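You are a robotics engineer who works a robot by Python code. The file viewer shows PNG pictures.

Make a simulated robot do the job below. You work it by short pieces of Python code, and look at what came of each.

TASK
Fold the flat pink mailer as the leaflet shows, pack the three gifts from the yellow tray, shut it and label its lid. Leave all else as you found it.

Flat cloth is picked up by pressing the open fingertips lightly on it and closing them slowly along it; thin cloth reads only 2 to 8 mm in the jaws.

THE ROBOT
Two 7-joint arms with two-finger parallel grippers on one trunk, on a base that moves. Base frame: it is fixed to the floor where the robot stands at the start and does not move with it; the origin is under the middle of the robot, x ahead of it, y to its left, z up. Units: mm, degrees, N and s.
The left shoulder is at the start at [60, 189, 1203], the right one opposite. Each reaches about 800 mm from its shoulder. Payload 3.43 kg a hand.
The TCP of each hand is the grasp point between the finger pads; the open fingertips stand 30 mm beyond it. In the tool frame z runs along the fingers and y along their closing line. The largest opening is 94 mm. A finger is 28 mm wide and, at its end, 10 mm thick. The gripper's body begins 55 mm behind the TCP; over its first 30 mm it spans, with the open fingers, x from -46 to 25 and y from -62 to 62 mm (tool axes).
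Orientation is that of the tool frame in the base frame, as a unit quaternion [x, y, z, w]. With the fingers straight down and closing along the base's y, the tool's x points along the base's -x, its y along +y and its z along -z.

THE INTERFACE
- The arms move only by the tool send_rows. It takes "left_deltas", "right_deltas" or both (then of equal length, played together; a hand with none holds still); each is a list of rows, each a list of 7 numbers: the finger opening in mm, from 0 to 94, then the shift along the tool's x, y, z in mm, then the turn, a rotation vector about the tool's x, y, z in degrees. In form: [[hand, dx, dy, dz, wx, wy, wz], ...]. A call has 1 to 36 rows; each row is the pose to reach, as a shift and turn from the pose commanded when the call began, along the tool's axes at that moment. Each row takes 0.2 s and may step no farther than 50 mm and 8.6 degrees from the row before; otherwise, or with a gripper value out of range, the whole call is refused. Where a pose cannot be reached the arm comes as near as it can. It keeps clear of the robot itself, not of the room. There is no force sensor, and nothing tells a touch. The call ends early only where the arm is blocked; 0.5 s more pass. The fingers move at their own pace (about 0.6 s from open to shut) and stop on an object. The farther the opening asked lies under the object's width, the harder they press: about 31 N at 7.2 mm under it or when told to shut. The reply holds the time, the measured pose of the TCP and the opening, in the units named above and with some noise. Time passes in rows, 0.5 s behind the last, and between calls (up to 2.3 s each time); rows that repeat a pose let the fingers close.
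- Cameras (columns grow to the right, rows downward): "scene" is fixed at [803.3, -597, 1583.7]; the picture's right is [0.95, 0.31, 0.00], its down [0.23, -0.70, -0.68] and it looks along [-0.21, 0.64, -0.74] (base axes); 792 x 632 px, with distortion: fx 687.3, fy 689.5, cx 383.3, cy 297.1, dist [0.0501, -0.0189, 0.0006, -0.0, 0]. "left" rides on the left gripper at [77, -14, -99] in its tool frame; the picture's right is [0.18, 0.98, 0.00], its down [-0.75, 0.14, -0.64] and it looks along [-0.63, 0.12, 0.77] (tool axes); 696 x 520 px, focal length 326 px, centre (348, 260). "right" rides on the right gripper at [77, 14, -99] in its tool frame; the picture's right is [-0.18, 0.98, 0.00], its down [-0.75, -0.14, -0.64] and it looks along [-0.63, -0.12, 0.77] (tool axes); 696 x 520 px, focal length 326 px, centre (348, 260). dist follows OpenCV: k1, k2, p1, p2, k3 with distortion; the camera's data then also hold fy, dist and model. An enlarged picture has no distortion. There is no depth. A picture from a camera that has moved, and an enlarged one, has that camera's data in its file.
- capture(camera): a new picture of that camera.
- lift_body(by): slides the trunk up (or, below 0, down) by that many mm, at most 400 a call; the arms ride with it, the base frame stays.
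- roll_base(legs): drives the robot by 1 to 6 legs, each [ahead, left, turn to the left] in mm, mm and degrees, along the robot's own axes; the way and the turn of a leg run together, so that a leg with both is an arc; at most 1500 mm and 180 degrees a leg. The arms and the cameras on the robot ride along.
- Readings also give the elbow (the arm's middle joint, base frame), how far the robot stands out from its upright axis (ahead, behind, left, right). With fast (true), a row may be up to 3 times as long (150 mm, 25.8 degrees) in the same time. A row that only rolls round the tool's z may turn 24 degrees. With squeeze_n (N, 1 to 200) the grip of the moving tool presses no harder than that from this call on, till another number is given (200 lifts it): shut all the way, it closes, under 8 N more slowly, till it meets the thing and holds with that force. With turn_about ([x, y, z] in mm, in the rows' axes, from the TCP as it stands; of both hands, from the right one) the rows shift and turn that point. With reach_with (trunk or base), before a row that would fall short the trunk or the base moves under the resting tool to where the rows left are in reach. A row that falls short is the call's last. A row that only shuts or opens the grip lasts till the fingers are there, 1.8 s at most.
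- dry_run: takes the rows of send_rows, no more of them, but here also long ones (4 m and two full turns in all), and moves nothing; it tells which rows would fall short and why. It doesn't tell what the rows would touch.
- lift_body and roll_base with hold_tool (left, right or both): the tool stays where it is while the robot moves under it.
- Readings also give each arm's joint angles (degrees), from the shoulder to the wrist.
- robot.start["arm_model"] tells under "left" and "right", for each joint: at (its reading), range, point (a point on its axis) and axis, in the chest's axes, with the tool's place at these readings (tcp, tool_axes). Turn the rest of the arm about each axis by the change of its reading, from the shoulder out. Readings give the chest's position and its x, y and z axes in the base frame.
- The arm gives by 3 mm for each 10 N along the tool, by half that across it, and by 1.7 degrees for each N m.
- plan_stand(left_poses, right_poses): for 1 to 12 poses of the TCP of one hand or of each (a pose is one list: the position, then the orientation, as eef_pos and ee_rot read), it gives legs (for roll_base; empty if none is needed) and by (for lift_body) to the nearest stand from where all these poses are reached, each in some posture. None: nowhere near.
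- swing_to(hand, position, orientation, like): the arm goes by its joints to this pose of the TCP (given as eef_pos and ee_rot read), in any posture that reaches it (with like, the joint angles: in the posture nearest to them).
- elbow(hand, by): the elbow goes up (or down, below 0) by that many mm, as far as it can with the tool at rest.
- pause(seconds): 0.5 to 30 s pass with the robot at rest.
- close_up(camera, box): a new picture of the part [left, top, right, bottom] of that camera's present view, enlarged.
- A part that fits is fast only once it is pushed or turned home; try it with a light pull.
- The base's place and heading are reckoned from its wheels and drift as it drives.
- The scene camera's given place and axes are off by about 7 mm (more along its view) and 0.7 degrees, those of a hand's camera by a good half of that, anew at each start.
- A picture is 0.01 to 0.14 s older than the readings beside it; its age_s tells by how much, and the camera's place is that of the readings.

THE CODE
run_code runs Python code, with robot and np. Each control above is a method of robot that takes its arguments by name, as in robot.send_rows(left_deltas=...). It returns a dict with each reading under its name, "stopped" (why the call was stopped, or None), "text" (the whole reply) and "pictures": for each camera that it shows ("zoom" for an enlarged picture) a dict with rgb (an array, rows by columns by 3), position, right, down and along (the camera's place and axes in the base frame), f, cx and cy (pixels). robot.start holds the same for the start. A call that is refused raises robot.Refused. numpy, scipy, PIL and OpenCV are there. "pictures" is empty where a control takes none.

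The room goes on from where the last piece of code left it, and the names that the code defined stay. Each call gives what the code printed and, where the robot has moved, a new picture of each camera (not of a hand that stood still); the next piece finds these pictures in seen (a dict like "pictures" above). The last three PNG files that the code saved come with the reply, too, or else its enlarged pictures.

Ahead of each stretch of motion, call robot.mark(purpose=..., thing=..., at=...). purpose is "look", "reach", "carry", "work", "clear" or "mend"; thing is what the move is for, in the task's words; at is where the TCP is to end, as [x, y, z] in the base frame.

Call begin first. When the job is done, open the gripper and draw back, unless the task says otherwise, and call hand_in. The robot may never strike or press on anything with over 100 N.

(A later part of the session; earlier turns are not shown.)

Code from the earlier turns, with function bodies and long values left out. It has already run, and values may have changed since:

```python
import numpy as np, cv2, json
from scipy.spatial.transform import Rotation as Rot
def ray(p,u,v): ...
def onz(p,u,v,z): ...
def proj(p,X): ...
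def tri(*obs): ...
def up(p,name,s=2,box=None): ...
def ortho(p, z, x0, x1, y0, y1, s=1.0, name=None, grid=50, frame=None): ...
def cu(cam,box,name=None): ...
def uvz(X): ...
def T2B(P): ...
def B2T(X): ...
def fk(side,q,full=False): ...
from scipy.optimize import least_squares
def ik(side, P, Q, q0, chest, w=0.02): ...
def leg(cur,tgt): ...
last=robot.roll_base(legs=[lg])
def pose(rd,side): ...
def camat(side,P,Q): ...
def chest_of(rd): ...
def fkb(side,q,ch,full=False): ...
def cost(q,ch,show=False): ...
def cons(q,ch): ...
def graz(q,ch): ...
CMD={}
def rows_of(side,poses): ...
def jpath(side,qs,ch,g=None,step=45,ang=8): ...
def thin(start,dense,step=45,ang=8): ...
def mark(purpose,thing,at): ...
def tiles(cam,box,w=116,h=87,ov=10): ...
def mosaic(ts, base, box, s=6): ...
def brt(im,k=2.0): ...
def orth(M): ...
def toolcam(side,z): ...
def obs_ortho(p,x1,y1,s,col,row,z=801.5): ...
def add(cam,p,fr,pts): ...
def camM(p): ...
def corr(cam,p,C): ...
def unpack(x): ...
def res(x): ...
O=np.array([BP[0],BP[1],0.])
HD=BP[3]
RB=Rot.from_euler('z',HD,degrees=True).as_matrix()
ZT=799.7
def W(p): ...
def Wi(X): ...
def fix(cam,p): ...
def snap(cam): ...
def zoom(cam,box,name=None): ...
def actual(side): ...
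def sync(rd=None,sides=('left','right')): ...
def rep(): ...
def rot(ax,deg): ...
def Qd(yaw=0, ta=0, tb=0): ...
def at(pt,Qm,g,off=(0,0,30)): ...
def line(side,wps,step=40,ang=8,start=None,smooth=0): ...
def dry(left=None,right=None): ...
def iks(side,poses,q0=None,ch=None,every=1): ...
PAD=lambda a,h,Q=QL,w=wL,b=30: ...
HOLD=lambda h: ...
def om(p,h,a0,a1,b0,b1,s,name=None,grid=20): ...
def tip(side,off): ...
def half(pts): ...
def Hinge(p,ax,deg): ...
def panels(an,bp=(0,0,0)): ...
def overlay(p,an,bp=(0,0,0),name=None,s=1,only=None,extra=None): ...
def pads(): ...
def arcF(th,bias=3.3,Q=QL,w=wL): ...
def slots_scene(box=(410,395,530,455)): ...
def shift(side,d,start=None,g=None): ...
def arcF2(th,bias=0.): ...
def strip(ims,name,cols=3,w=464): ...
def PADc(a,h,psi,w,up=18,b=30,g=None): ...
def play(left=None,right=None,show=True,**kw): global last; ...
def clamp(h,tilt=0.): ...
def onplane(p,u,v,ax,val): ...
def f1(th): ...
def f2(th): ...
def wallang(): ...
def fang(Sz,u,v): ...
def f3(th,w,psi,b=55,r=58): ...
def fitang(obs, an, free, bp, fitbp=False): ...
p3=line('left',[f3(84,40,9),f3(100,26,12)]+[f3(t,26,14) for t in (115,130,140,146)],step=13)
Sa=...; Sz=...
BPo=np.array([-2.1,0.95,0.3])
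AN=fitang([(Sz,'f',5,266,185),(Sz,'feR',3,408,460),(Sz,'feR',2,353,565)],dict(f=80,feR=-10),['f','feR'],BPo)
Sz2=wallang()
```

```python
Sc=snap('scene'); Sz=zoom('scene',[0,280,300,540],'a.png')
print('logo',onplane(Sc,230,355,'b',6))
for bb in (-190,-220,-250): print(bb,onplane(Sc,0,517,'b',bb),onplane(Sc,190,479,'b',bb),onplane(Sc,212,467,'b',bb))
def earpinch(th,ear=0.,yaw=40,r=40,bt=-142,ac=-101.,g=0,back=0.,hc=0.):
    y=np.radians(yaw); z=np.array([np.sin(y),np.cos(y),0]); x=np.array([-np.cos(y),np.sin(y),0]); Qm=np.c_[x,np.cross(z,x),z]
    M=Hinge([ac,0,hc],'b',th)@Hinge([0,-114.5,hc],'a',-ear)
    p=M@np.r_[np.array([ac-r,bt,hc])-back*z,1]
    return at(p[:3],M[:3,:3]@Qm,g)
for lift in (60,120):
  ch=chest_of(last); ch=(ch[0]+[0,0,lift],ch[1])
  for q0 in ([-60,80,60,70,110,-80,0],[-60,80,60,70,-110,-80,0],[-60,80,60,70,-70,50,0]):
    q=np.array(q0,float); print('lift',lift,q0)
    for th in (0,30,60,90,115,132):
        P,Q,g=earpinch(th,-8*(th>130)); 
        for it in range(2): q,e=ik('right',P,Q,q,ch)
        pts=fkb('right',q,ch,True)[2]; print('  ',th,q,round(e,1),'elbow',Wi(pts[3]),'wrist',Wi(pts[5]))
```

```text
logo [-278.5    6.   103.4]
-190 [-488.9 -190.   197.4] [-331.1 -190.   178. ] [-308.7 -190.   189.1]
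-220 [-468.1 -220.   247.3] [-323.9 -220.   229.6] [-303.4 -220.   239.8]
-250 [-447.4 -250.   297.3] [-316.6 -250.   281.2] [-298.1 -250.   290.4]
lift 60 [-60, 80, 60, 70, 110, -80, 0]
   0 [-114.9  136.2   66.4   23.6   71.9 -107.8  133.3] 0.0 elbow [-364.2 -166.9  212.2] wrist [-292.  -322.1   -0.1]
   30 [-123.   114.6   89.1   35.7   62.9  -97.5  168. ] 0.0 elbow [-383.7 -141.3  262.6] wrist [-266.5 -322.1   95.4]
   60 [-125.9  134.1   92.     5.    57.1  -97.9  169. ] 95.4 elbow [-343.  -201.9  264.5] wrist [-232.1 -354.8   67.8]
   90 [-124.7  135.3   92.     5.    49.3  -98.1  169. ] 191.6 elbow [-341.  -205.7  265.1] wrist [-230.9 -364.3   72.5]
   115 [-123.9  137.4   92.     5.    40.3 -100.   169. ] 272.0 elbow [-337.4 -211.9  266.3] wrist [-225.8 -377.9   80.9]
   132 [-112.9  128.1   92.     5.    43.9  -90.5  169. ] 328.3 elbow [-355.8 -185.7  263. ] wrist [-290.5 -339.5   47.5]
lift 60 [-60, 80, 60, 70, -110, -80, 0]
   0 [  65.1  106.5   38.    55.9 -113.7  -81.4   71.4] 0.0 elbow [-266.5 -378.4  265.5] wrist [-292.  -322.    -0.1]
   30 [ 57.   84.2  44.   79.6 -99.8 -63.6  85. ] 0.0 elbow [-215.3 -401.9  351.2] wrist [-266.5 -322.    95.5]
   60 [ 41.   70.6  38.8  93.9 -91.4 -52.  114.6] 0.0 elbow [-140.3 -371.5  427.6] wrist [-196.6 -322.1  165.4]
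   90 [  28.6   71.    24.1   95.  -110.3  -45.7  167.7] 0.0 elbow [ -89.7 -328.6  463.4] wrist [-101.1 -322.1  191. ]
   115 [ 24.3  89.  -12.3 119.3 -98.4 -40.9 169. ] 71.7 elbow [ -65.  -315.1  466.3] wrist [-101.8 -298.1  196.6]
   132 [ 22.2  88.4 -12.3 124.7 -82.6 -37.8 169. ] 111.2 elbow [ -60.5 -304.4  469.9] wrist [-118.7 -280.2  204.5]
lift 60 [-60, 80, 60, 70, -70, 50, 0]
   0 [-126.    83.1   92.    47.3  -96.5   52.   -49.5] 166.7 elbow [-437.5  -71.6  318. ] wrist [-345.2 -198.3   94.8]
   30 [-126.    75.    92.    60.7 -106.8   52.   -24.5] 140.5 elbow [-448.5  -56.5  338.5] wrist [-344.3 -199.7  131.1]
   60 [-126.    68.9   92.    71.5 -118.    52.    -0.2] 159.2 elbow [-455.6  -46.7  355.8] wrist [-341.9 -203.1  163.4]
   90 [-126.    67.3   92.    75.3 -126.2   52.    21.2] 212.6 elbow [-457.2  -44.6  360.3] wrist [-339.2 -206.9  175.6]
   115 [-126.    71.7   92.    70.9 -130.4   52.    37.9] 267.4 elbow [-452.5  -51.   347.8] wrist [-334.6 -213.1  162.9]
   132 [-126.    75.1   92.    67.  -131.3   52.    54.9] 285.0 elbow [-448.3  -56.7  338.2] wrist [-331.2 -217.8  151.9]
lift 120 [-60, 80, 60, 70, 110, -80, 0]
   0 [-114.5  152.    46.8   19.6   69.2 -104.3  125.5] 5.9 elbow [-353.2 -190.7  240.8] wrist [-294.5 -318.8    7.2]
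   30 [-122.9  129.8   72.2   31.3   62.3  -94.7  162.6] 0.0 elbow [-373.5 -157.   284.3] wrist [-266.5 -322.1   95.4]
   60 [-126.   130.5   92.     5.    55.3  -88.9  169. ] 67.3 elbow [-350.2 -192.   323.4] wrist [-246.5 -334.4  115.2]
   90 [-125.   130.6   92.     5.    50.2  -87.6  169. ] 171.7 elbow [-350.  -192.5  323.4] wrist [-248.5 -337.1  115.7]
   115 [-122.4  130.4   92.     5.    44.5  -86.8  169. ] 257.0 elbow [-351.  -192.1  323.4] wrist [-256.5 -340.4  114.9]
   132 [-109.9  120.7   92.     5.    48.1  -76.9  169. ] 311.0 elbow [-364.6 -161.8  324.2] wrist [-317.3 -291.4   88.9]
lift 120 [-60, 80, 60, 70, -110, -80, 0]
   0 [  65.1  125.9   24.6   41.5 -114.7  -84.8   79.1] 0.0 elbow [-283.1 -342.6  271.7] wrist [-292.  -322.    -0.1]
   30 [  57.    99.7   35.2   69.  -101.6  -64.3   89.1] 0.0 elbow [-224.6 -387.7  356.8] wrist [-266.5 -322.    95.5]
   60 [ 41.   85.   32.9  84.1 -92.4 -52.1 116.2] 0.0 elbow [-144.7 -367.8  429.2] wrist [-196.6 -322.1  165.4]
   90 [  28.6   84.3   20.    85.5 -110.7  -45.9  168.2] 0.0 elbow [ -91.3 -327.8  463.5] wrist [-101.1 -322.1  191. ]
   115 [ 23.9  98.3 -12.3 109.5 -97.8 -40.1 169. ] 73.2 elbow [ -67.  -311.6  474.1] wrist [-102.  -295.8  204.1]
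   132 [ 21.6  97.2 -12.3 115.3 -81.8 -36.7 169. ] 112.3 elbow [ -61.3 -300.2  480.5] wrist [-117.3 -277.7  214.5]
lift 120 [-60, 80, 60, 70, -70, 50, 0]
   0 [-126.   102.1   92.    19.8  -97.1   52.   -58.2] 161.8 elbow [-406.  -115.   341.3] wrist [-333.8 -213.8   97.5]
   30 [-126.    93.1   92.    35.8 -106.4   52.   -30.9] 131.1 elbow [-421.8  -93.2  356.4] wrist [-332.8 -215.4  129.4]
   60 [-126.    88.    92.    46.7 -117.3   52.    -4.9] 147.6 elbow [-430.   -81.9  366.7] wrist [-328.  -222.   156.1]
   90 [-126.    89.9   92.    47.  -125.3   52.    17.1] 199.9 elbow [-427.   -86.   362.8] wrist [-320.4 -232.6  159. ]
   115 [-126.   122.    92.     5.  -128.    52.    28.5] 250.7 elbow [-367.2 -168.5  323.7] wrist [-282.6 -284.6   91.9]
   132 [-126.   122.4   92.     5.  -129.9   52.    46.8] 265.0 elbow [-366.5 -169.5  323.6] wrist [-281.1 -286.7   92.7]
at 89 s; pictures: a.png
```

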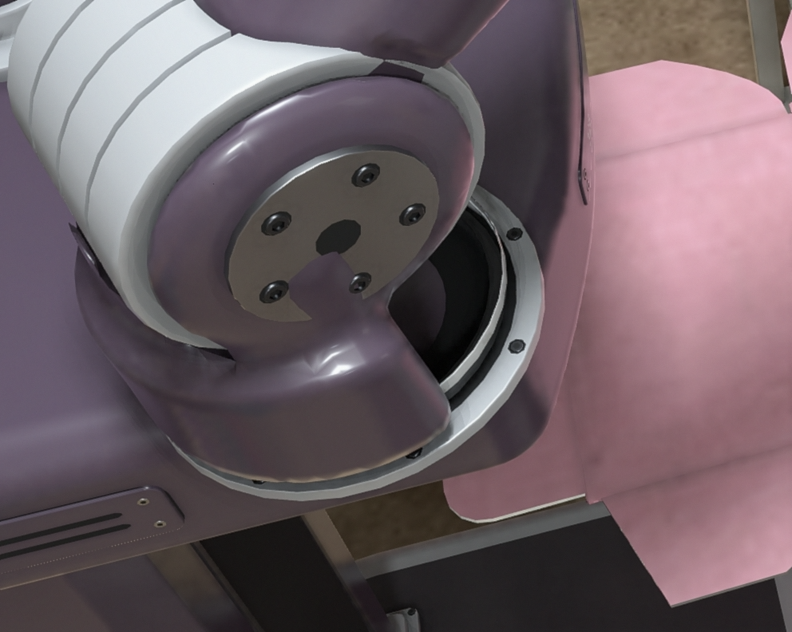

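```python
def earpinch(th,ear=0.,yaw=40,r=40,bt=-142,ac=-101.,g=0,back=0.,hc=0.,flip=-1):
    y=np.radians(yaw); z=np.array([np.sin(y),np.cos(y),0]); x=flip*np.array([-np.cos(y),np.sin(y),0]); Qm=np.c_[x,np.cross(z,x),z]
    M=Hinge([ac,0,hc],'b',th)@Hinge([0,-114.5,hc],'a',-ear)
    p=M@np.r_[np.array([ac-r,bt,hc])-back*z,1]
    return at(p[:3],M[:3,:3]@Qm,g)
for bk,lift in ((0,110),(70,0),(70,50),(110,0)):
    ch=chest_of(last); off=RB@np.array([-bk,0,lift]); ch=(ch[0]+off,ch[1])
    q=np.array([60,100,40,60,-110,-80,-100.]); print('back',bk,'lift',lift)
    for th,back in ((0,60),(0,0),(30,0),(60,0),(90,0),(115,0),(136,0)):
        P,Q,g=earpinch(th,-12*(th>130),back=back)
        for it in range(2): q,e=ik('right',P,Q,q,ch)
        pts=fkb('right',q,ch,True)[2]; print('  ',th,q,round(e,1),'elbow',Wi(pts[3]),'wrist',Wi(pts[5]))
    way=line('right',[shift('right',[0,-20,60])],step=400,ang=90)
    ps=[at([-110,-260,90],Qd(150,-20,-30),60),earpinch(0,back=60),earpinch(0)]+[earpinch(t) for t in (30,60,90,115,136)]
    ps=[(P-off,Q,g) for P,Q,g in ps]
    print(robot.dry_run(right_deltas=rows_of('right',way+ps))['text'])
```

```text
back 0 lift 110
   0 [  82.   122.3   25.1   40.6 -131.8  -84.6  -95.9] 0.0 elbow [-330.8 -371.1  272.8] wrist [-330.7 -367.9    0.1]
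   0 [  65.1  121.7   29.1   42.5 -114.6  -84.3 -102. ] 0.0 elbow [-280.7 -348.   271.3] wrist [-292.1 -322.     0.1]
   30 [  57.    96.    39.1   69.1 -101.5  -64.3  -91.1] 0.0 elbow [-224.  -388.5  356.7] wrist [-266.5 -322.    95.6]
   60 [ 41.   81.4  36.3  84.2 -92.5 -52.1 -63.6] 0.0 elbow [-145.2 -367.2  429.5] wrist [-196.5 -322.   165.5]
   90 [  28.5   81.1   22.7   85.9 -110.8  -45.9  -11.7] 0.0 elbow [ -91.7 -327.4  463.6] wrist [-101.  -322.   191.1]
   115 [  22.5   91.3   10.9   72.8 -134.6  -57.8   35.8] 0.0 elbow [ -74.2 -299.9  439.6] wrist [ -20.2 -322.   173.2]
   136 [  20.3   96.6    6.1   66.9 -139.7  -63.6   66.4] 0.0 elbow [ -71.6 -288.7  423.4] wrist [   6.5 -317.5  163.7]
every row is in reach
back 70 lift 0
   0 [  62.5   90.    41.5   65.4 -111.7  -83.5 -105.6] 0.0 elbow [-310.2 -408.6  269. ] wrist [-330.7 -367.9    0.1]
   0 [  46.    89.9   43.2   66.3  -95.7  -87.9 -109.2] 0.0 elbow [-253.  -363.1  266.8] wrist [-292.1 -322.     0.1]
   30 [ 40.9  70.   43.5  88.3 -87.4 -70.7 -89.1] 0.0 elbow [-215.5 -366.8  359.7] wrist [-266.5 -322.    95.6]
   60 [ 31.1  59.5  33.8  99.  -90.1 -55.2 -51.8] 0.0 elbow [-176.7 -334.3  437.3] wrist [-196.5 -322.   165.5]
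   90 [  23.1   63.1   19.3   94.  -115.9  -51.5    4.3] 0.0 elbow [-148.6 -301.9  458.9] wrist [-101.  -322.   191.1]
   115 [  18.9   75.7    9.    77.7 -136.   -66.3   46.5] 0.0 elbow [-129.5 -284.7  420.2] wrist [ -20.2 -322.   173.2]
   136 [  17.2   81.5    4.8   70.9 -140.2  -72.5   75.7] 0.0 elbow [-124.2 -277.   399.6] wrist [   6.5 -317.5  163.7]
every row is in reach
back 70 lift 50
   0 [  62.6  103.3   35.3   53.8 -112.1  -85.2 -101.4] 0.0 elbow [-320.  -389.7  271.7] wrist [-330.7 -367.9    0.1]
   0 [  46.   103.    37.1   54.7  -95.8  -88.4 -104.7] 0.0 elbow [-267.7 -347.9  270.4] wrist [-292.1 -322.     0.1]
   30 [ 41.   81.2  40.6  78.4 -88.  -70.6 -87.4] 0.0 elbow [-221.1 -362.   361.5] wrist [-266.5 -322.    95.6]
   60 [ 31.1  69.6  33.1  90.2 -89.7 -55.2 -52.5] 0.0 elbow [-174.2 -335.8  437. ] wrist [-196.5 -322.   165.5]
   90 [  23.1   72.5   18.9   86.4 -115.   -50.9    2.8] 0.0 elbow [-143.2 -304.2  459.9] wrist [-101.  -322.   191.1]
   115 [  18.9   85.5    7.5   69.3 -136.   -66.4   46.5] 0.0 elbow [-129.5 -284.7  420.2] wrist [ -20.2 -322.   173.2]
   136 [  17.2   92.     2.8   61.6 -140.4  -73.2   76.3] 0.0 elbow [-127.6 -275.9  397.5] wrist [   6.5 -317.5  163.7]
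every row is in reach
back 110 lift 0
   0 [  53.7   90.3   39.4   63.6 -103.4  -86.8 -102.9] 0.0 elbow [-314.3 -391.   271.3] wrist [-330.7 -367.9    0.1]
   0 [  38.6   90.2   40.2   64.   -88.7  -90.3 -104.3] 0.0 elbow [-266.3 -343.1  270.7] wrist [-292.1 -322.     0.1]
   30 [ 34.8  70.5  40.2  85.5 -83.5 -72.3 -83. ] 0.0 elbow [-232.8 -345.9  365.2] wrist [-266.5 -322.    95.6]
   60 [ 27.2  61.3  30.2  94.3 -90.7 -55.9 -43.8] 0.0 elbow [-203.6 -318.6  438.1] wrist [-196.5 -322.   165.5]
   90 [  20.8   66.4   16.2   86.6 -118.5  -54.5   12.5] 0.0 elbow [-180.4 -292.   450.3] wrist [-101.  -322.   191.1]
   115 [  17.3   81.2    5.3   67.3 -137.   -72.2   53.3] 0.0 elbow [-164.5 -277.1  400.2] wrist [ -20.2 -322.   173.2]
   136 [  15.9   88.4    0.6   58.5 -140.7  -79.6   82.6] 0.0 elbow [-161.7 -269.7  373. ] wrist [   6.5 -317.5  163.7]
every row is in reach
at 89 s; pictures: scene
```

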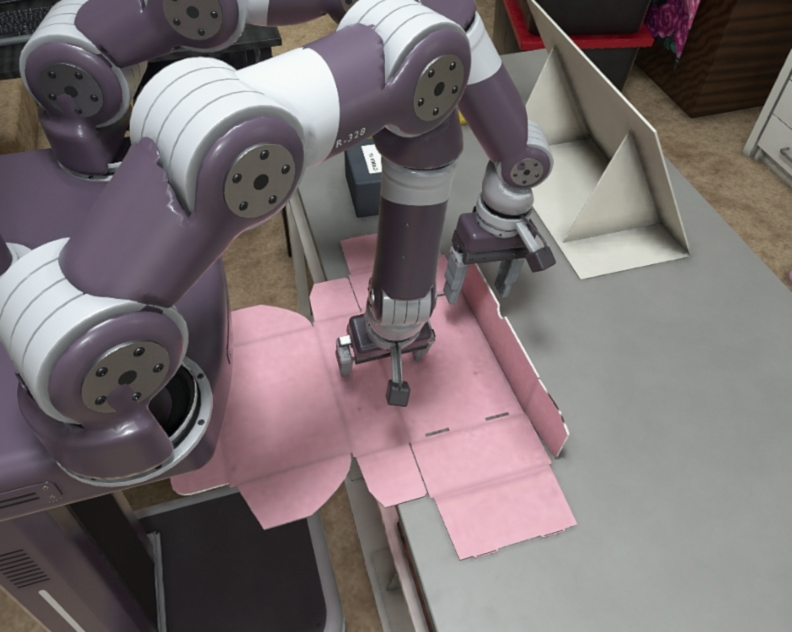

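```python
Qm=Qd(90,0,-20); pr=[at([-88.7-d,5,2.6],rot('b',1.3)@Qm,94,(13.7,0,30)) for d in (1,6,13,19,22)]
mark('work','pink mailer',pr[-1][0])
if play(None,pr):
    print(slots_scene((400,395,520,455)))
    mark('clear','pink mailer',CMD['right'][0]+[0,0,110])
    last=robot.lift_body(by=110); print(last['stopped']); sync(); rep()
    print(slots_scene((400,395,520,455)))
```

```text
left tcp [72.4 56.6 86.9] err [-1.1  1.6 -2.6] roterr [-0.1 -0.2  0.2] w 69.4 q [-16.8, 59.1, 12.9, 74.8, 3.7, 40.7, 104.2]
right tcp [-108.3    7.    39. ] err [ 1.6 -0.6  3.5] roterr [ 0.2 -0.9 -0. ] w 93.9 q [-25.5, 48.2, 30.6, 109.2, -48.9, -24.5, -16.8]
t 90.1 chest [-415.3    5.5  399. ]
[(array([  27.5, -109.1]), np.int32(5429)), (array([ -56.3, -110.4]), np.int32(5477))]
None
left tcp [ 72.1  56.5 196.1] err [0. 0. 0.] roterr [0. 0. 0.] w 69.4 q [-16.8, 60.2, 10.2, 76.8, 3.7, 40.3, 104.1]
right tcp [-108.5    8.   145.1] err [0. 0. 0.] roterr [0. 0. 0.] w 93.9 q [-25.3, 49.2, 29.4, 109.5, -50.4, -24.3, -15.5]
t 92.0 chest [-415.     7.7  508.6]
[(array([  26.9, -109.1]), np.int32(5423)), (array([ -56.8, -110.4]), np.int32(5500))]
at 92 s; pictures: scene, right, left, 309_zoom.png, 315_zoom.png
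```

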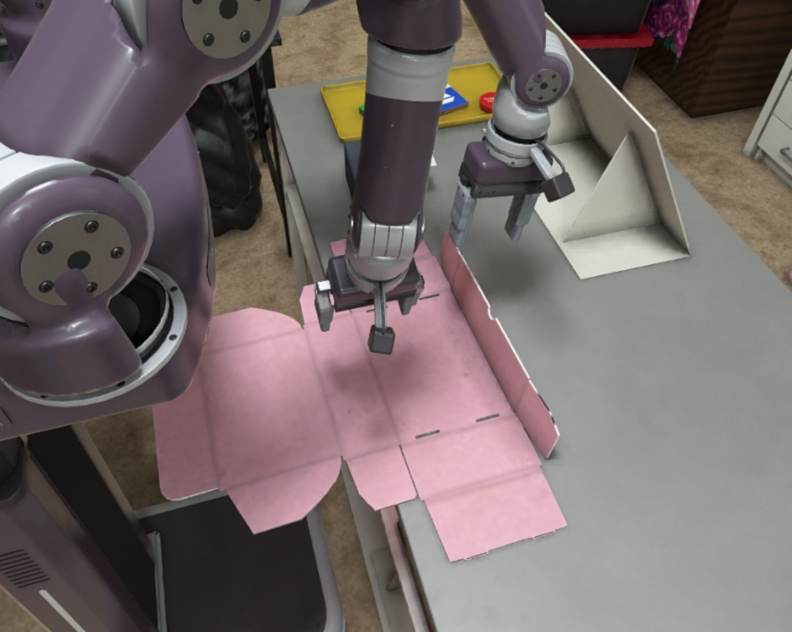

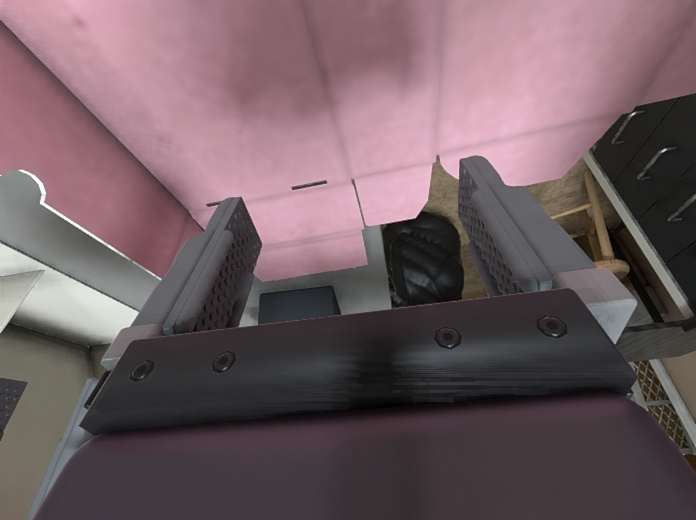

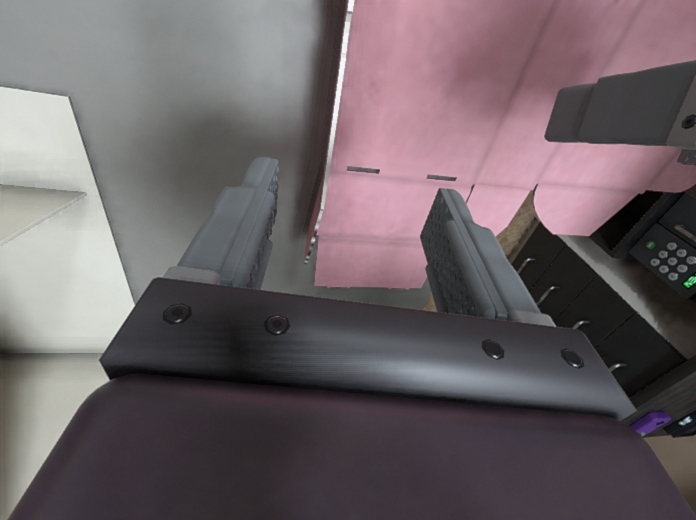

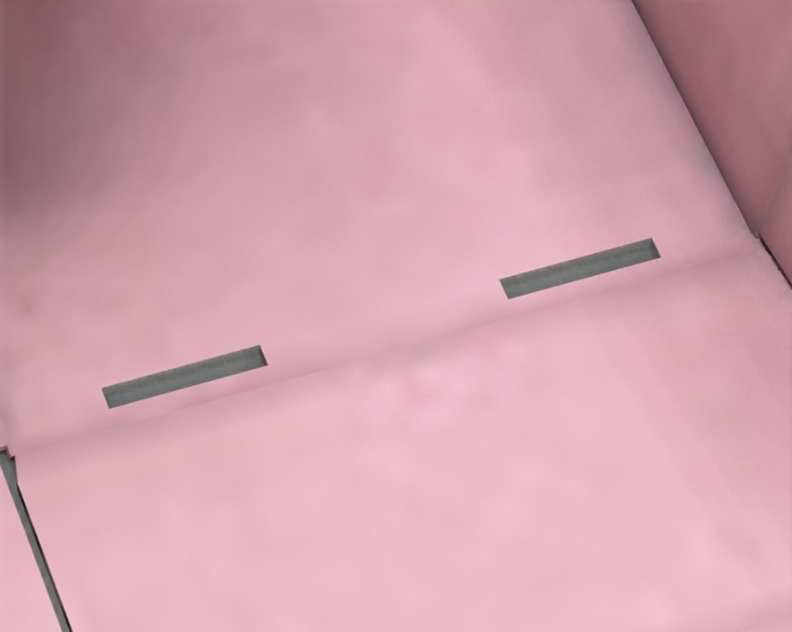

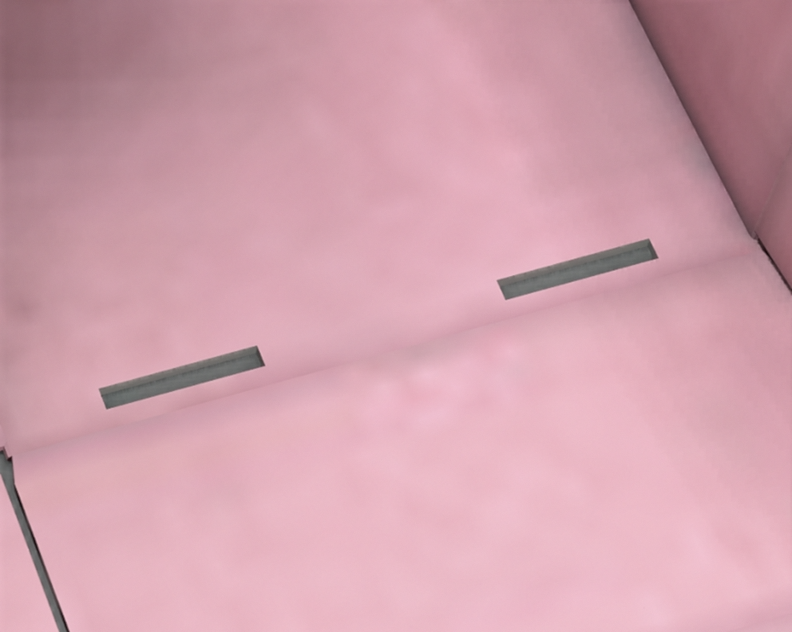

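```python
O0=O.copy(); RB0=RB.copy()
def rebase(da,db,dyaw):
    global O,RB,HD
    O=O+RB@np.array([da,db,0.]); HD+=dyaw; RB=Rot.from_euler('z',HD,degrees=True).as_matrix()
def F0(p): return (W(p)-O0-[0,0,ZT])@RB0     # to the first mailer frame (fixed to the table)
def F0i(p): return Wi(np.array(p,float)@RB0.T+O0+[0,0,ZT])
rebase(-16.7,1.9,0.9)
def boxpts(lo,hi,d=9):
    g=[np.linspace(l,h,max(2,int(np.ceil((h-l)/d))+1)) for l,h in zip(lo,hi)]
    P=np.stack(np.meshgrid(*g,indexing='ij'),-1).reshape(-1,3)
    return P[(np.isclose(P,lo)|np.isclose(P,hi)).any(1)]
def cyl(p,q,r,d=14):
    p=np.array(p,float);q=np.array(q,float);ax=(q-p)/np.linalg.norm(q-p);u=np.cross(ax,[0.3,0.5,0.81]);u/=np.linalg.norm(u);v=np.cross(ax,u)
    t=np.linspace(0,2*np.pi,20,endpoint=False)
    return np.concatenate([c+r*(np.outer(np.cos(t),u)+np.outer(np.sin(t),v)) for c in np.linspace(p,q,max(2,int(np.linalg.norm(q-p)/d)))])
def handpts(side,w):
    sy=-14 if side=='left' else 14; w=w/2
    f=np.r_[boxpts([-14,w,10],[14,w+10,30],7),boxpts([-15,w,-55],[15,w+16,10])]; f2=f*[1,-1,1]
    return dict(fing=np.r_[f,f2],body=np.r_[boxpts([-25,-62,-100],[25,62,-55]),boxpts([-46,-30,-110],[-25,30,-58]),cyl([0,0,-100],[0,0,-235],46)],cam=np.r_[boxpts([62,sy-17,-125],[100,sy+17,-90]),boxpts([40,-8,-135],[70,8,-115])])
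def dpoly(X,pts):
    n=np.cross(pts[1]-pts[0],pts[-1]-pts[0]); n/=np.linalg.norm(n); e1=(pts[1]-pts[0])/np.linalg.norm(pts[1]-pts[0]); e2=np.cross(n,e1)
    q=(X-pts[0])@np.c_[e1,e2]; h=(X-pts[0])@n; V_=(pts-pts[0])@np.c_[e1,e2]
    ins=np.zeros(len(X),bool); dm=np.full(len(X),1e9)
    for i in range(len(V_)):
        a,b=V_[i],V_[(i+1)%len(V_)]; ab=b-a; t=np.clip(((q-a)@ab)/(ab@ab),0,1); dm=np.minimum(dm,np.linalg.norm(q-a-t[:,None]*ab,axis=1))
        if abs(ab[1])>1e-9: ins^=((a[1]>q[:,1])!=(b[1]>q[:,1]))&(q[:,0]<a[0]+(q[:,1]-a[1])*ab[0]/ab[1])
    return np.sqrt(np.where(ins,0,dm)**2+h**2)-1.5
def dbox(X,lo,hi):
    d=np.maximum(np.array(lo)-X,X-np.array(hi)); return np.linalg.norm(np.maximum(d,0),axis=1)+np.minimum(d.max(1),0)
OBST={'table':([-121,-1500,-800],[560,760,-1]),'disp':([-95,315,0],[20,440,82]),'label':([-70,325,72],[50,420,85]),'stand':([250,65,0],[460,500,120]),'stand2':([295,65,0],[460,500,268])}
def clear(side,poses,an,q0=None,thr=15,skip=(),ch=None,arm=True,verbose=True):
    q=np.array(last[side+'_joint angles']) if q0 is None else np.array(q0,float); ch=ch or chest_of(last); worst={}; qs=[]
    for i,(P,Q,g) in enumerate(poses):
        pn=panels(an[i] if isinstance(an,list) else an); parts={k:Wi(v@Q.T+P) for k,v in handpts(side,g).items()}
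        if arm:
            q,e=ik(side,P,Q,q,ch); qs.append(q)
            if e>1: print('  IK',i,q,round(e,1))
            pts=fkb(side,q,ch,True)[2]; parts['arm']=Wi(np.r_[cyl(pts[5],pts[4],46),cyl(pts[4],pts[3],55),cyl(pts[3],pts[2],60)])
        for k,X in parts.items():
            X0=F0(X); ds={n:dbox(X0,*b).min() for n,b in OBST.items()}
            ds.update({n:dpoly(X,p).min() for n,p in pn.items() if not n.startswith('slot')})
            for n,d in ds.items():
                if d<thr and n not in skip and (k,n) not in skip and d<worst.get((k,n),(1e9,))[0]: worst[k,n]=(round(float(d),1),i)
    if verbose: print(side,len(poses),'rows; near:',worst, ('q end',qs[-1],'max dq',np.abs(np.diff(qs,axis=0)).max(0)) if len(qs)>1 else '')
    return qs
AN=dict(f=85,feR=-6,feL=-6)
EP=lambda th,ear=0.,g=0,back=0.,hc=0.:earpinch(th,ear,40,45,-142,-79.,g,back,hc)
ch=chest_of(last); qa=np.array(last['right_joint angles'])
qe=np.array([70,110,35,50,-120,-84,-100.]); qe,_=ik('right',*EP(0,back=70,hc=3)[:2],qe,ch); qe,_=ik('right',*EP(0,back=70,hc=3)[:2],qe,ch)
qv=qe.copy()
for _ in range(2): qv,e=ik('right',*EP(0,back=85,hc=110)[:2],qv,ch)
print(qa,qv,qe)
pr=jpath('right',[qa,qv,qe],ch,g=50,step=45,ang=8)
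clear('right',pr,AN,thr=40)
for P,Q,g in pr[::3]: print(Wi(P))
pl=line('left',[at([75,250,150],Qd(60,0,10),40)],step=20); clear('left',pl,AN,thr=40); clear('left',pl[-1:]*6,[dict(AN,b=t) for t in (30,60,90,110,125,140)],thr=60,q0=None)
dry(pl,pr)
```

```text
[-25.3  49.2  29.4 109.5 -50.4 -24.3 -15.5] [  85.4   90.8   39.1   67.7 -135.   -77.3 -102.3] [  82.5  120.9   25.8   39.6 -133.3  -85.6  -94.5]
right 16 rows; near: {('fing', 'beR'): (34.1, 15), ('fing', 'dR'): (38.7, 15)} ('q end', array([  82.5,  123. ,   19.4,   45.6, -133.3,  -84.3,  -95.6]), 'max dq', array([ 9.9, 13. ,  6.5, 11.1,  7.5,  4.8,  7.9]))
[-68.6 -21.1 131. ]
[ -47.4 -112.8  102.5]
[ -78.3 -183.8   93. ]
[-132.5 -222.    96.5]
[-189.7 -230.6  107.5]
[-188.8 -218.2    2.6]
left 11 rows; near: {} ('q end', array([13.5, 52.5, 20.9, 84.5, 22.6, 26.2, 26.9]), 'max dq', array([3. , 1.5, 1.2, 2.2, 2.4, 2.8, 7.9]))
left 6 rows; near: {('fing', 'dL'): (58.6, 5)} ('q end', array([13.5, 50.2, 25.7, 81.1, 21.9, 27. , 27.6]), 'max dq', array([0., 0., 0., 0., 0., 0., 0.]))
16 rows: every row is in reach
at 92 s; pictures: scene
```

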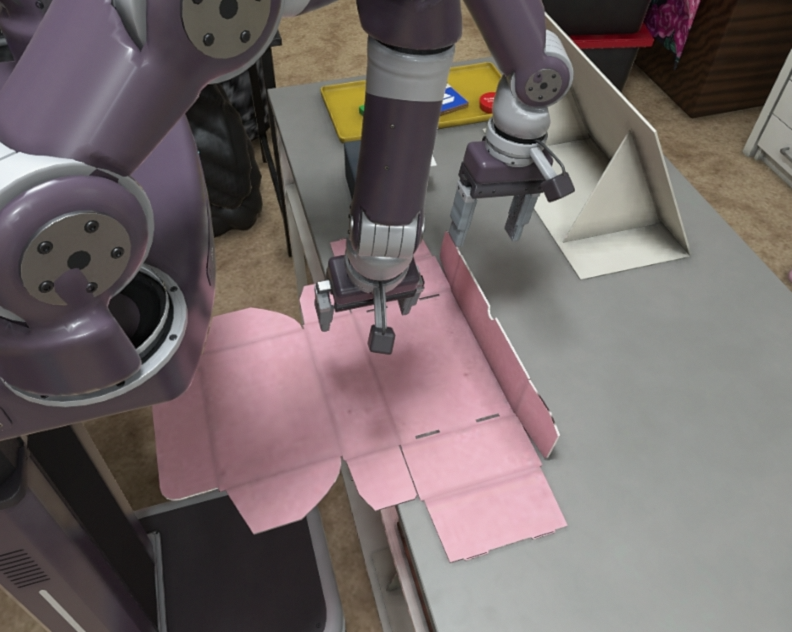

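```python
pl=line('left',[at([80,262,150],Qd(90,0,3),50)],step=16); clear('left',pl,AN,thr=40); clear('left',pl[-1:]*6,[dict(AN,b=t) for t in (30,60,90,110,125,140)],thr=40)
mark('reach','pink mailer: back wall',pr[-1][0])
play(pl,pr)
```

```text
left 14 rows; near: {} ('q end', array([11.1, 53.9, 17.2, 86.8,  7.6, 22.9, 72.8]), 'max dq', array([2.2, 1.1, 0.8, 1.6, 0.8, 1.9, 2.9]))
left 6 rows; near: {} ('q end', array([11.1, 53.6, 17.8, 86.4,  7.5, 23. , 72.9]), 'max dq', array([0., 0., 0., 0., 0., 0., 0.]))
left tcp [ 82.5 262.  179.9] err [ 2.5 -1.6 -0.1] roterr [-0.1  0.  -0.3] w 49.7 q [11.2, 53.8, 17.8, 85.5, 7.9, 23.7, 72.2]
right tcp [-189.8 -220.6    1.9] err [-1.  -2.4 -0.7] roterr [-0.2 -0.3 -0.4] w 49.3 q [82.9, 122.4, 21.8, 43.1, -133.3, -84.9, -95.3]
t 95.9 chest [-399.3   10.2  509.1]
at 96 s; pictures: scene, right, left
```

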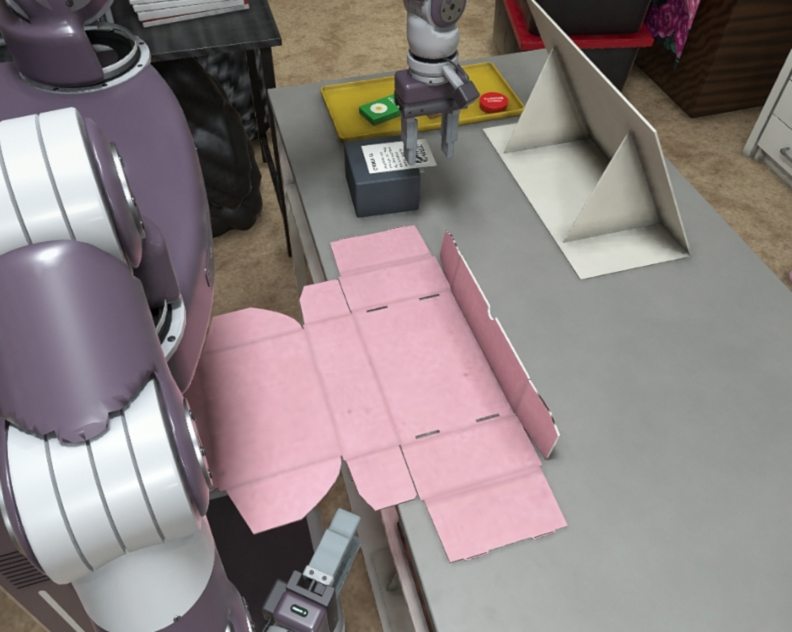

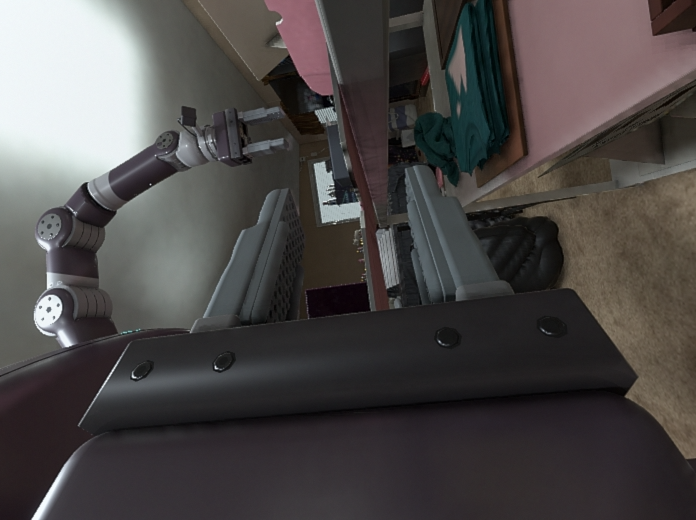

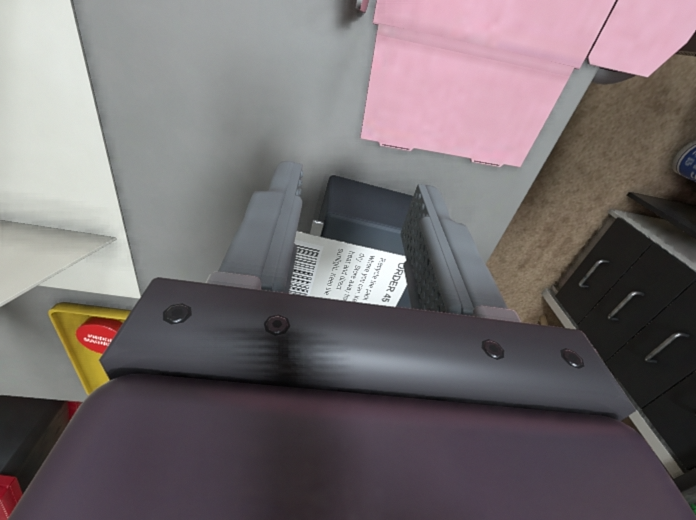

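```python
KEEP={}
KEEP['labS']=zoom('scene',[330,120,462,225]); KEEP['labL']=zoom('left',[270,160,444,320]); KEEP['trayS']=zoom('scene',[320,55,530,145]); KEEP['tinS']=zoom('scene',[440,60,572,165])
Rz=zoom('right',[230,0,520,320]); overlay(Rz,AN,name='a.png',s=2,extra=pads())
Sz=zoom('scene',[240,430,470,632]); overlay(Sz,AN,name='b.png',s=1.5,extra=pads())
overlay(zoom('scene',[420,215,600,475]),AN,name='c.png',s=1.5);
```

```text
at 96 s; pictures: a.png, b.png, c.png
```

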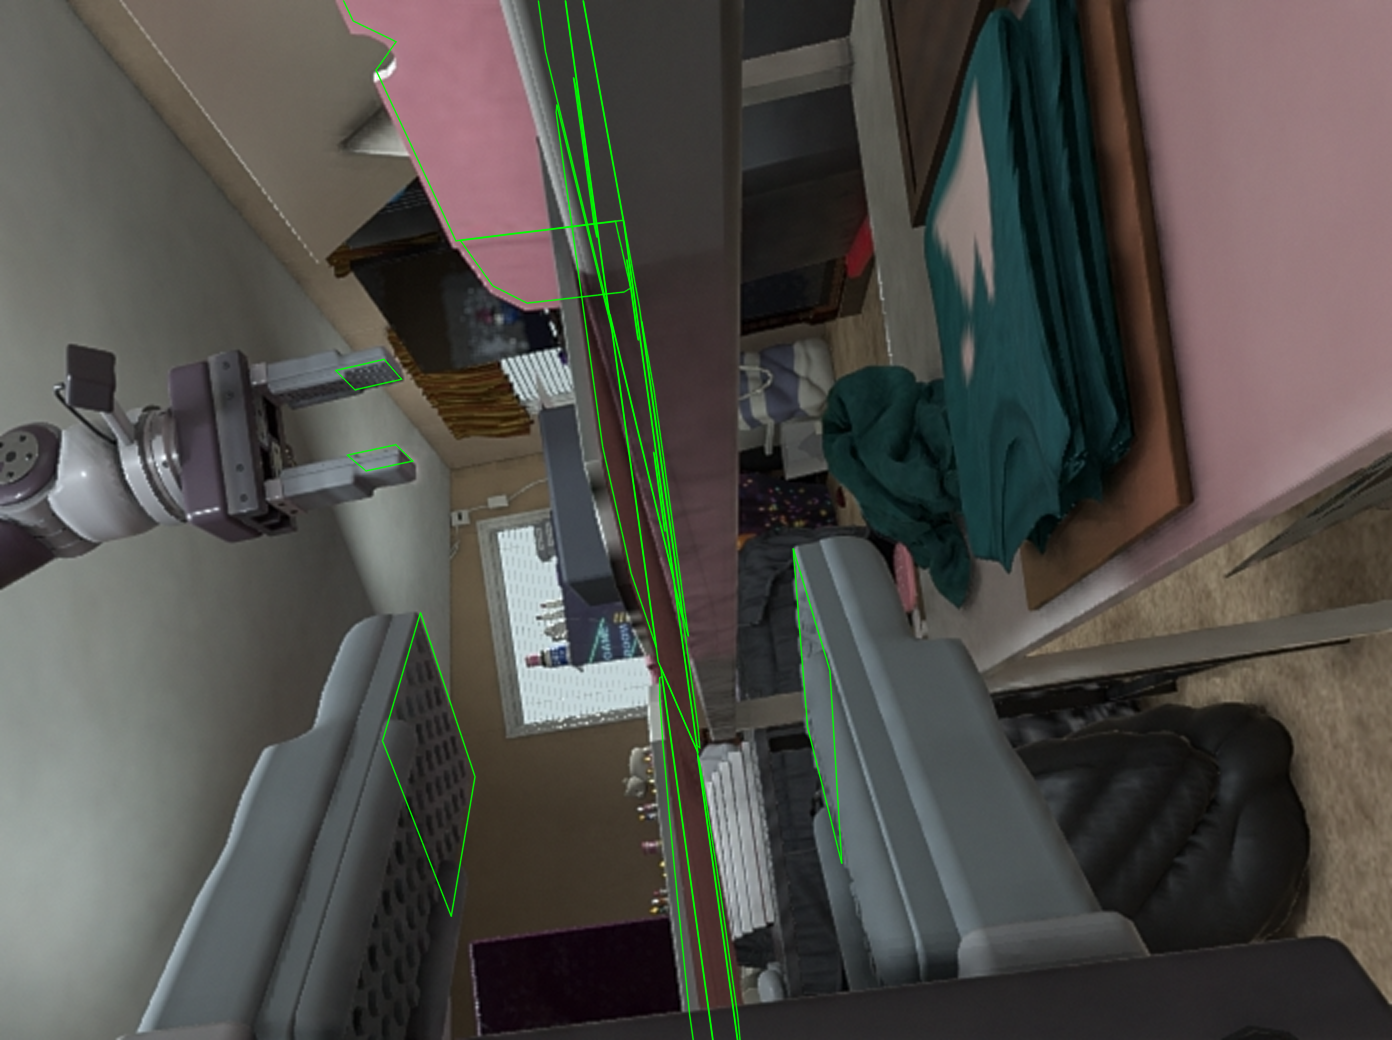

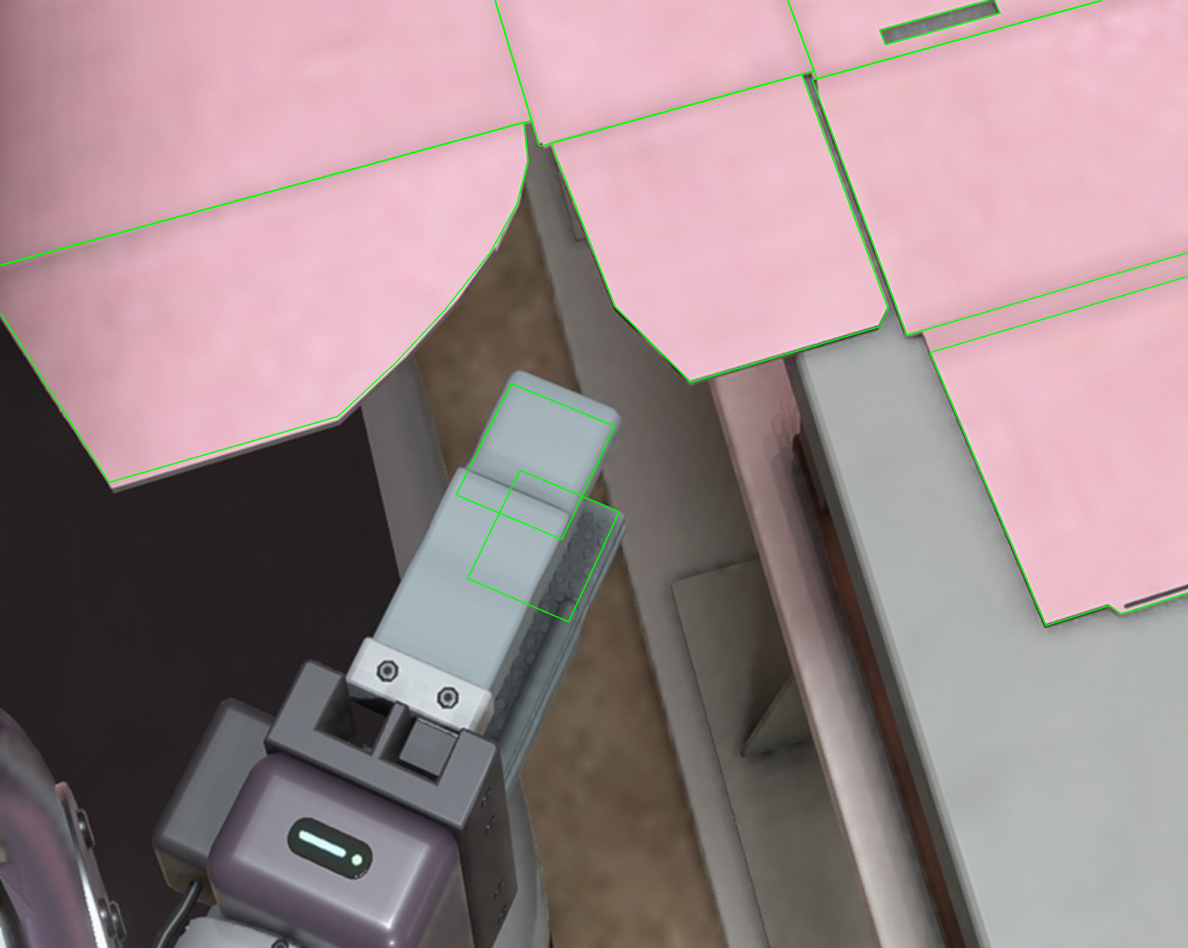

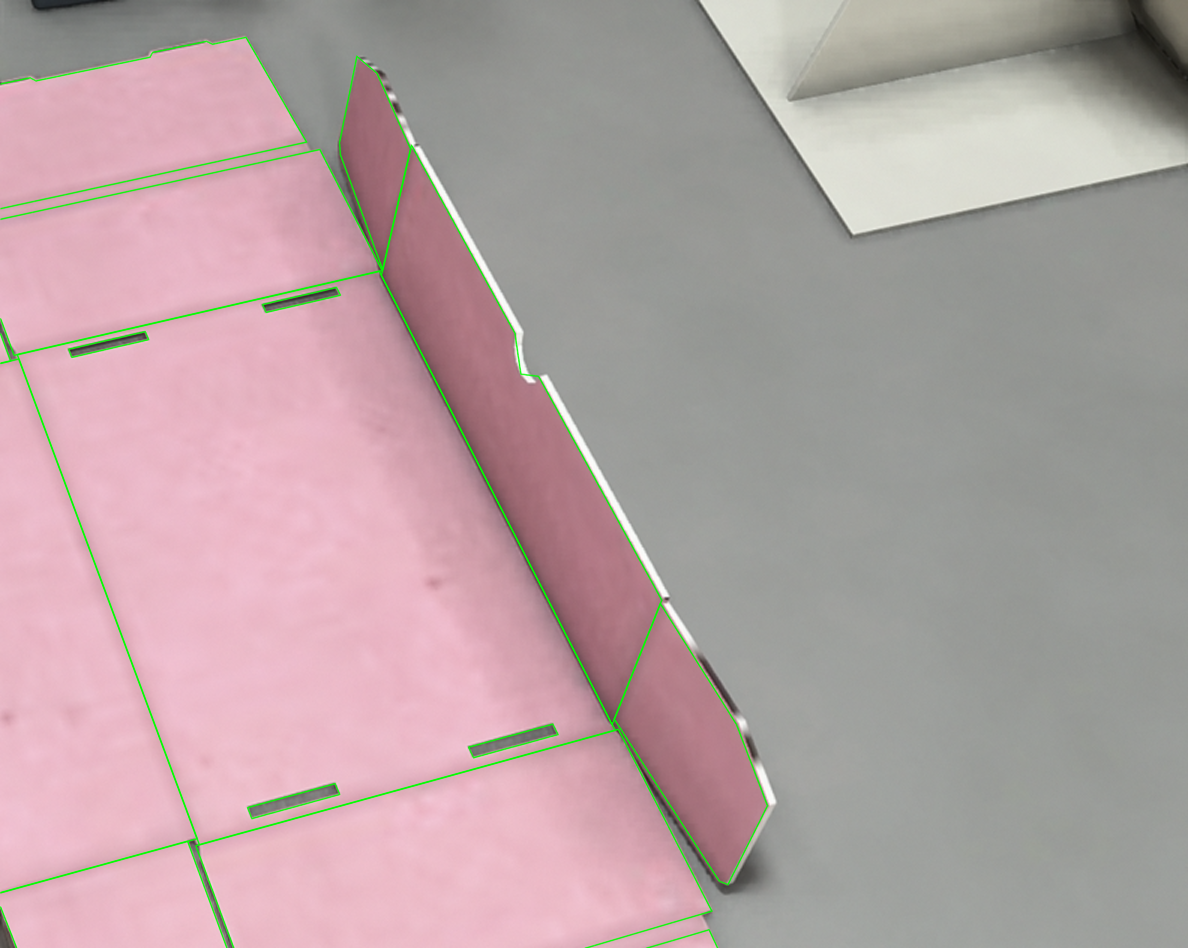

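```python
e1=onplane(Sz,792/1.5,356/1.5,'h',-3.5); e2=onplane(Sz,978/1.5,945/1.5,'h',-3.5); print(e1,e2)
ae=e1[0]+(e1[0]-e2[0])/(e1[1]-e2[1])*(-150-e1[1]); r0=-79-ae+10.7+5; print(ae,r0)
sync()
EP=lambda th,ear=0.,g=0,back=0.,hc=3.5:earpinch(th,ear,40,r0,-138,-80.3,g,back,hc)
pr=line('right',[EP(0,g=30,back=30),EP(0,g=24,back=0)],step=20)+[EP(0,g=0)]
clear('right',pr[:-1],AN,thr=12)
mark('reach','pink mailer: back wall',pr[-1][0])
play(None,pr,squeeze_n=200)
Sz=zoom('scene',[270,400,470,580]); overlay(Sz,AN,name='b.png',s=1.5,extra=pads()); zoom('right',[270,100,470,300],'a.png');
```

```text
[-108.9 -189.    -3.5] [-112.5 -334.2   -3.5]
-107.92587158711703 44.62587158711703
right 4 rows; near: {('fing', 'beR'): (7.8, 3), ('fing', 'table'): (7.6, 3), ('body', 'dR'): (4.2, 3)} ('q end', array([  62.9,  121.3,   27.1,   46.4, -113.1,  -84. , -103.5]), 'max dq', array([6.1, 0.4, 1.5, 1. , 6.1, 0.8, 2.1]))
left tcp [ 82.4 262.3 180.1] err [-0.1  0.3  0.3] roterr [-0. -0.  0.] w 49.7 q [11.2, 53.6, 17.9, 85.6, 7.9, 23.6, 72.2]
right tcp [-145.3 -159.1    4.1] err [-1.1  1.9  0.6] roterr [-0.1  0.4  0.1] w 6.3 q [62.7, 120.5, 27.9, 47.0, -112.9, -83.6, -103.9]
t 97.7 chest [-399.4    9.4  508.1]
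at 98 s; pictures: scene, right, b.png, a.png
```

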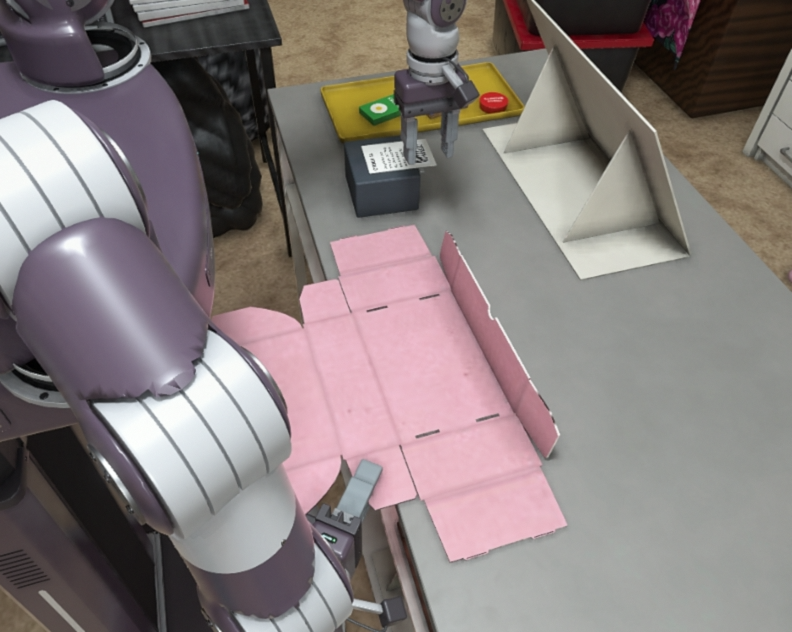

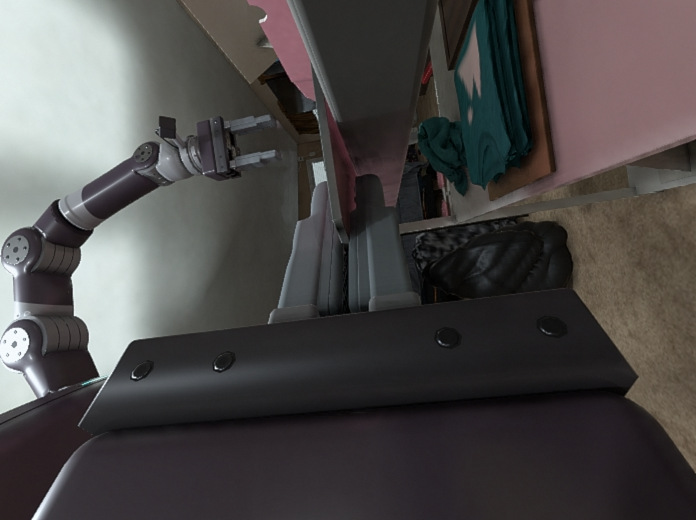

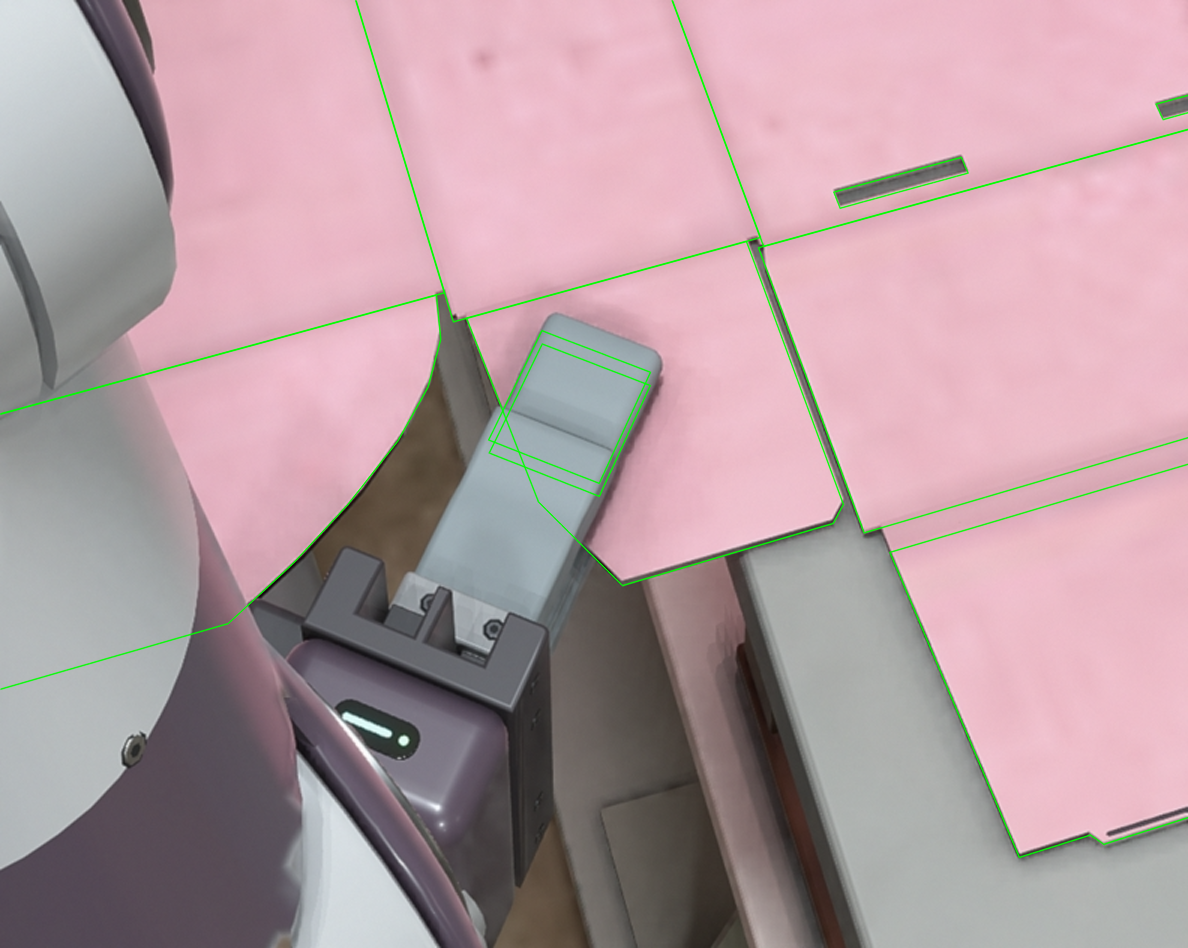

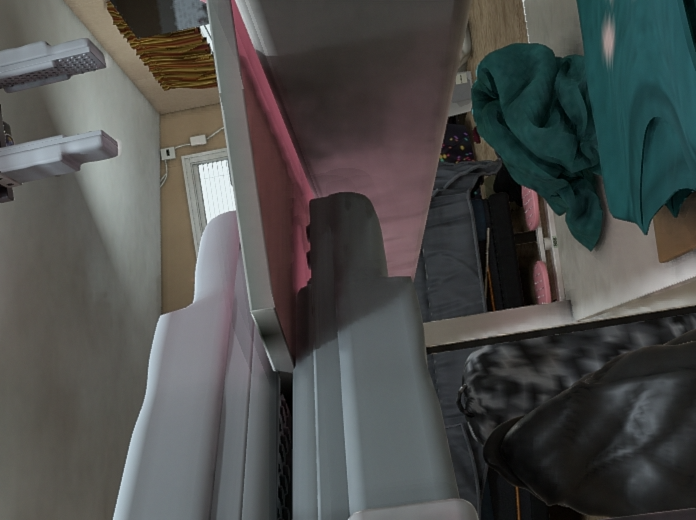

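```python
ths=[2,5,9,14,19,25,31,37,43,49,55,60]
pr=[EP(t) for t in ths]
allt=list(range(60,141,8)); clear('right',pr+[EP(t,-max(0,t-122)*0.85) for t in allt],[dict(AN,b=t,beR=-max(0,t-122)*0.85) for t in ths+allt],thr=15,skip=[('fing','beR')])
mark('work','pink mailer: back wall',pr[-1][0])
play(None,pr)
overlay(snap('scene'),dict(AN,b=60),name='a.png',s=2);
```

```text
right 23 rows; near: {('fing', 'table'): (7.8, 0), ('fing', 'b'): (12.0, 8), ('body', 'dR'): (4.0, 20)} ('q end', array([  18. ,   97.7,    2.2,   67.4, -140.1,  -64.8,   73.9]), 'max dq', array([ 3.8,  4.6,  4.6,  6.1,  8.5,  6.1, 16.2]))
left tcp [ 82.2 262.2 180.3] err [-0.3  0.2  0.4] roterr [-0. -0.  0.] w 49.7 q [11.2, 53.5, 18.0, 85.8, 8.0, 23.5, 72.1]
right tcp [-112.6 -159.    60.3] err [-0.3  1.9  1.5] roterr [ 0.1 -0.4 -0.2] w 7.0 q [38.9, 79.1, 37.1, 85.9, -91.0, -52.9, -64.2]
t 100.7 chest [-398.9    9.3  508.1]
at 101 s; pictures: scene, right, a.png
```

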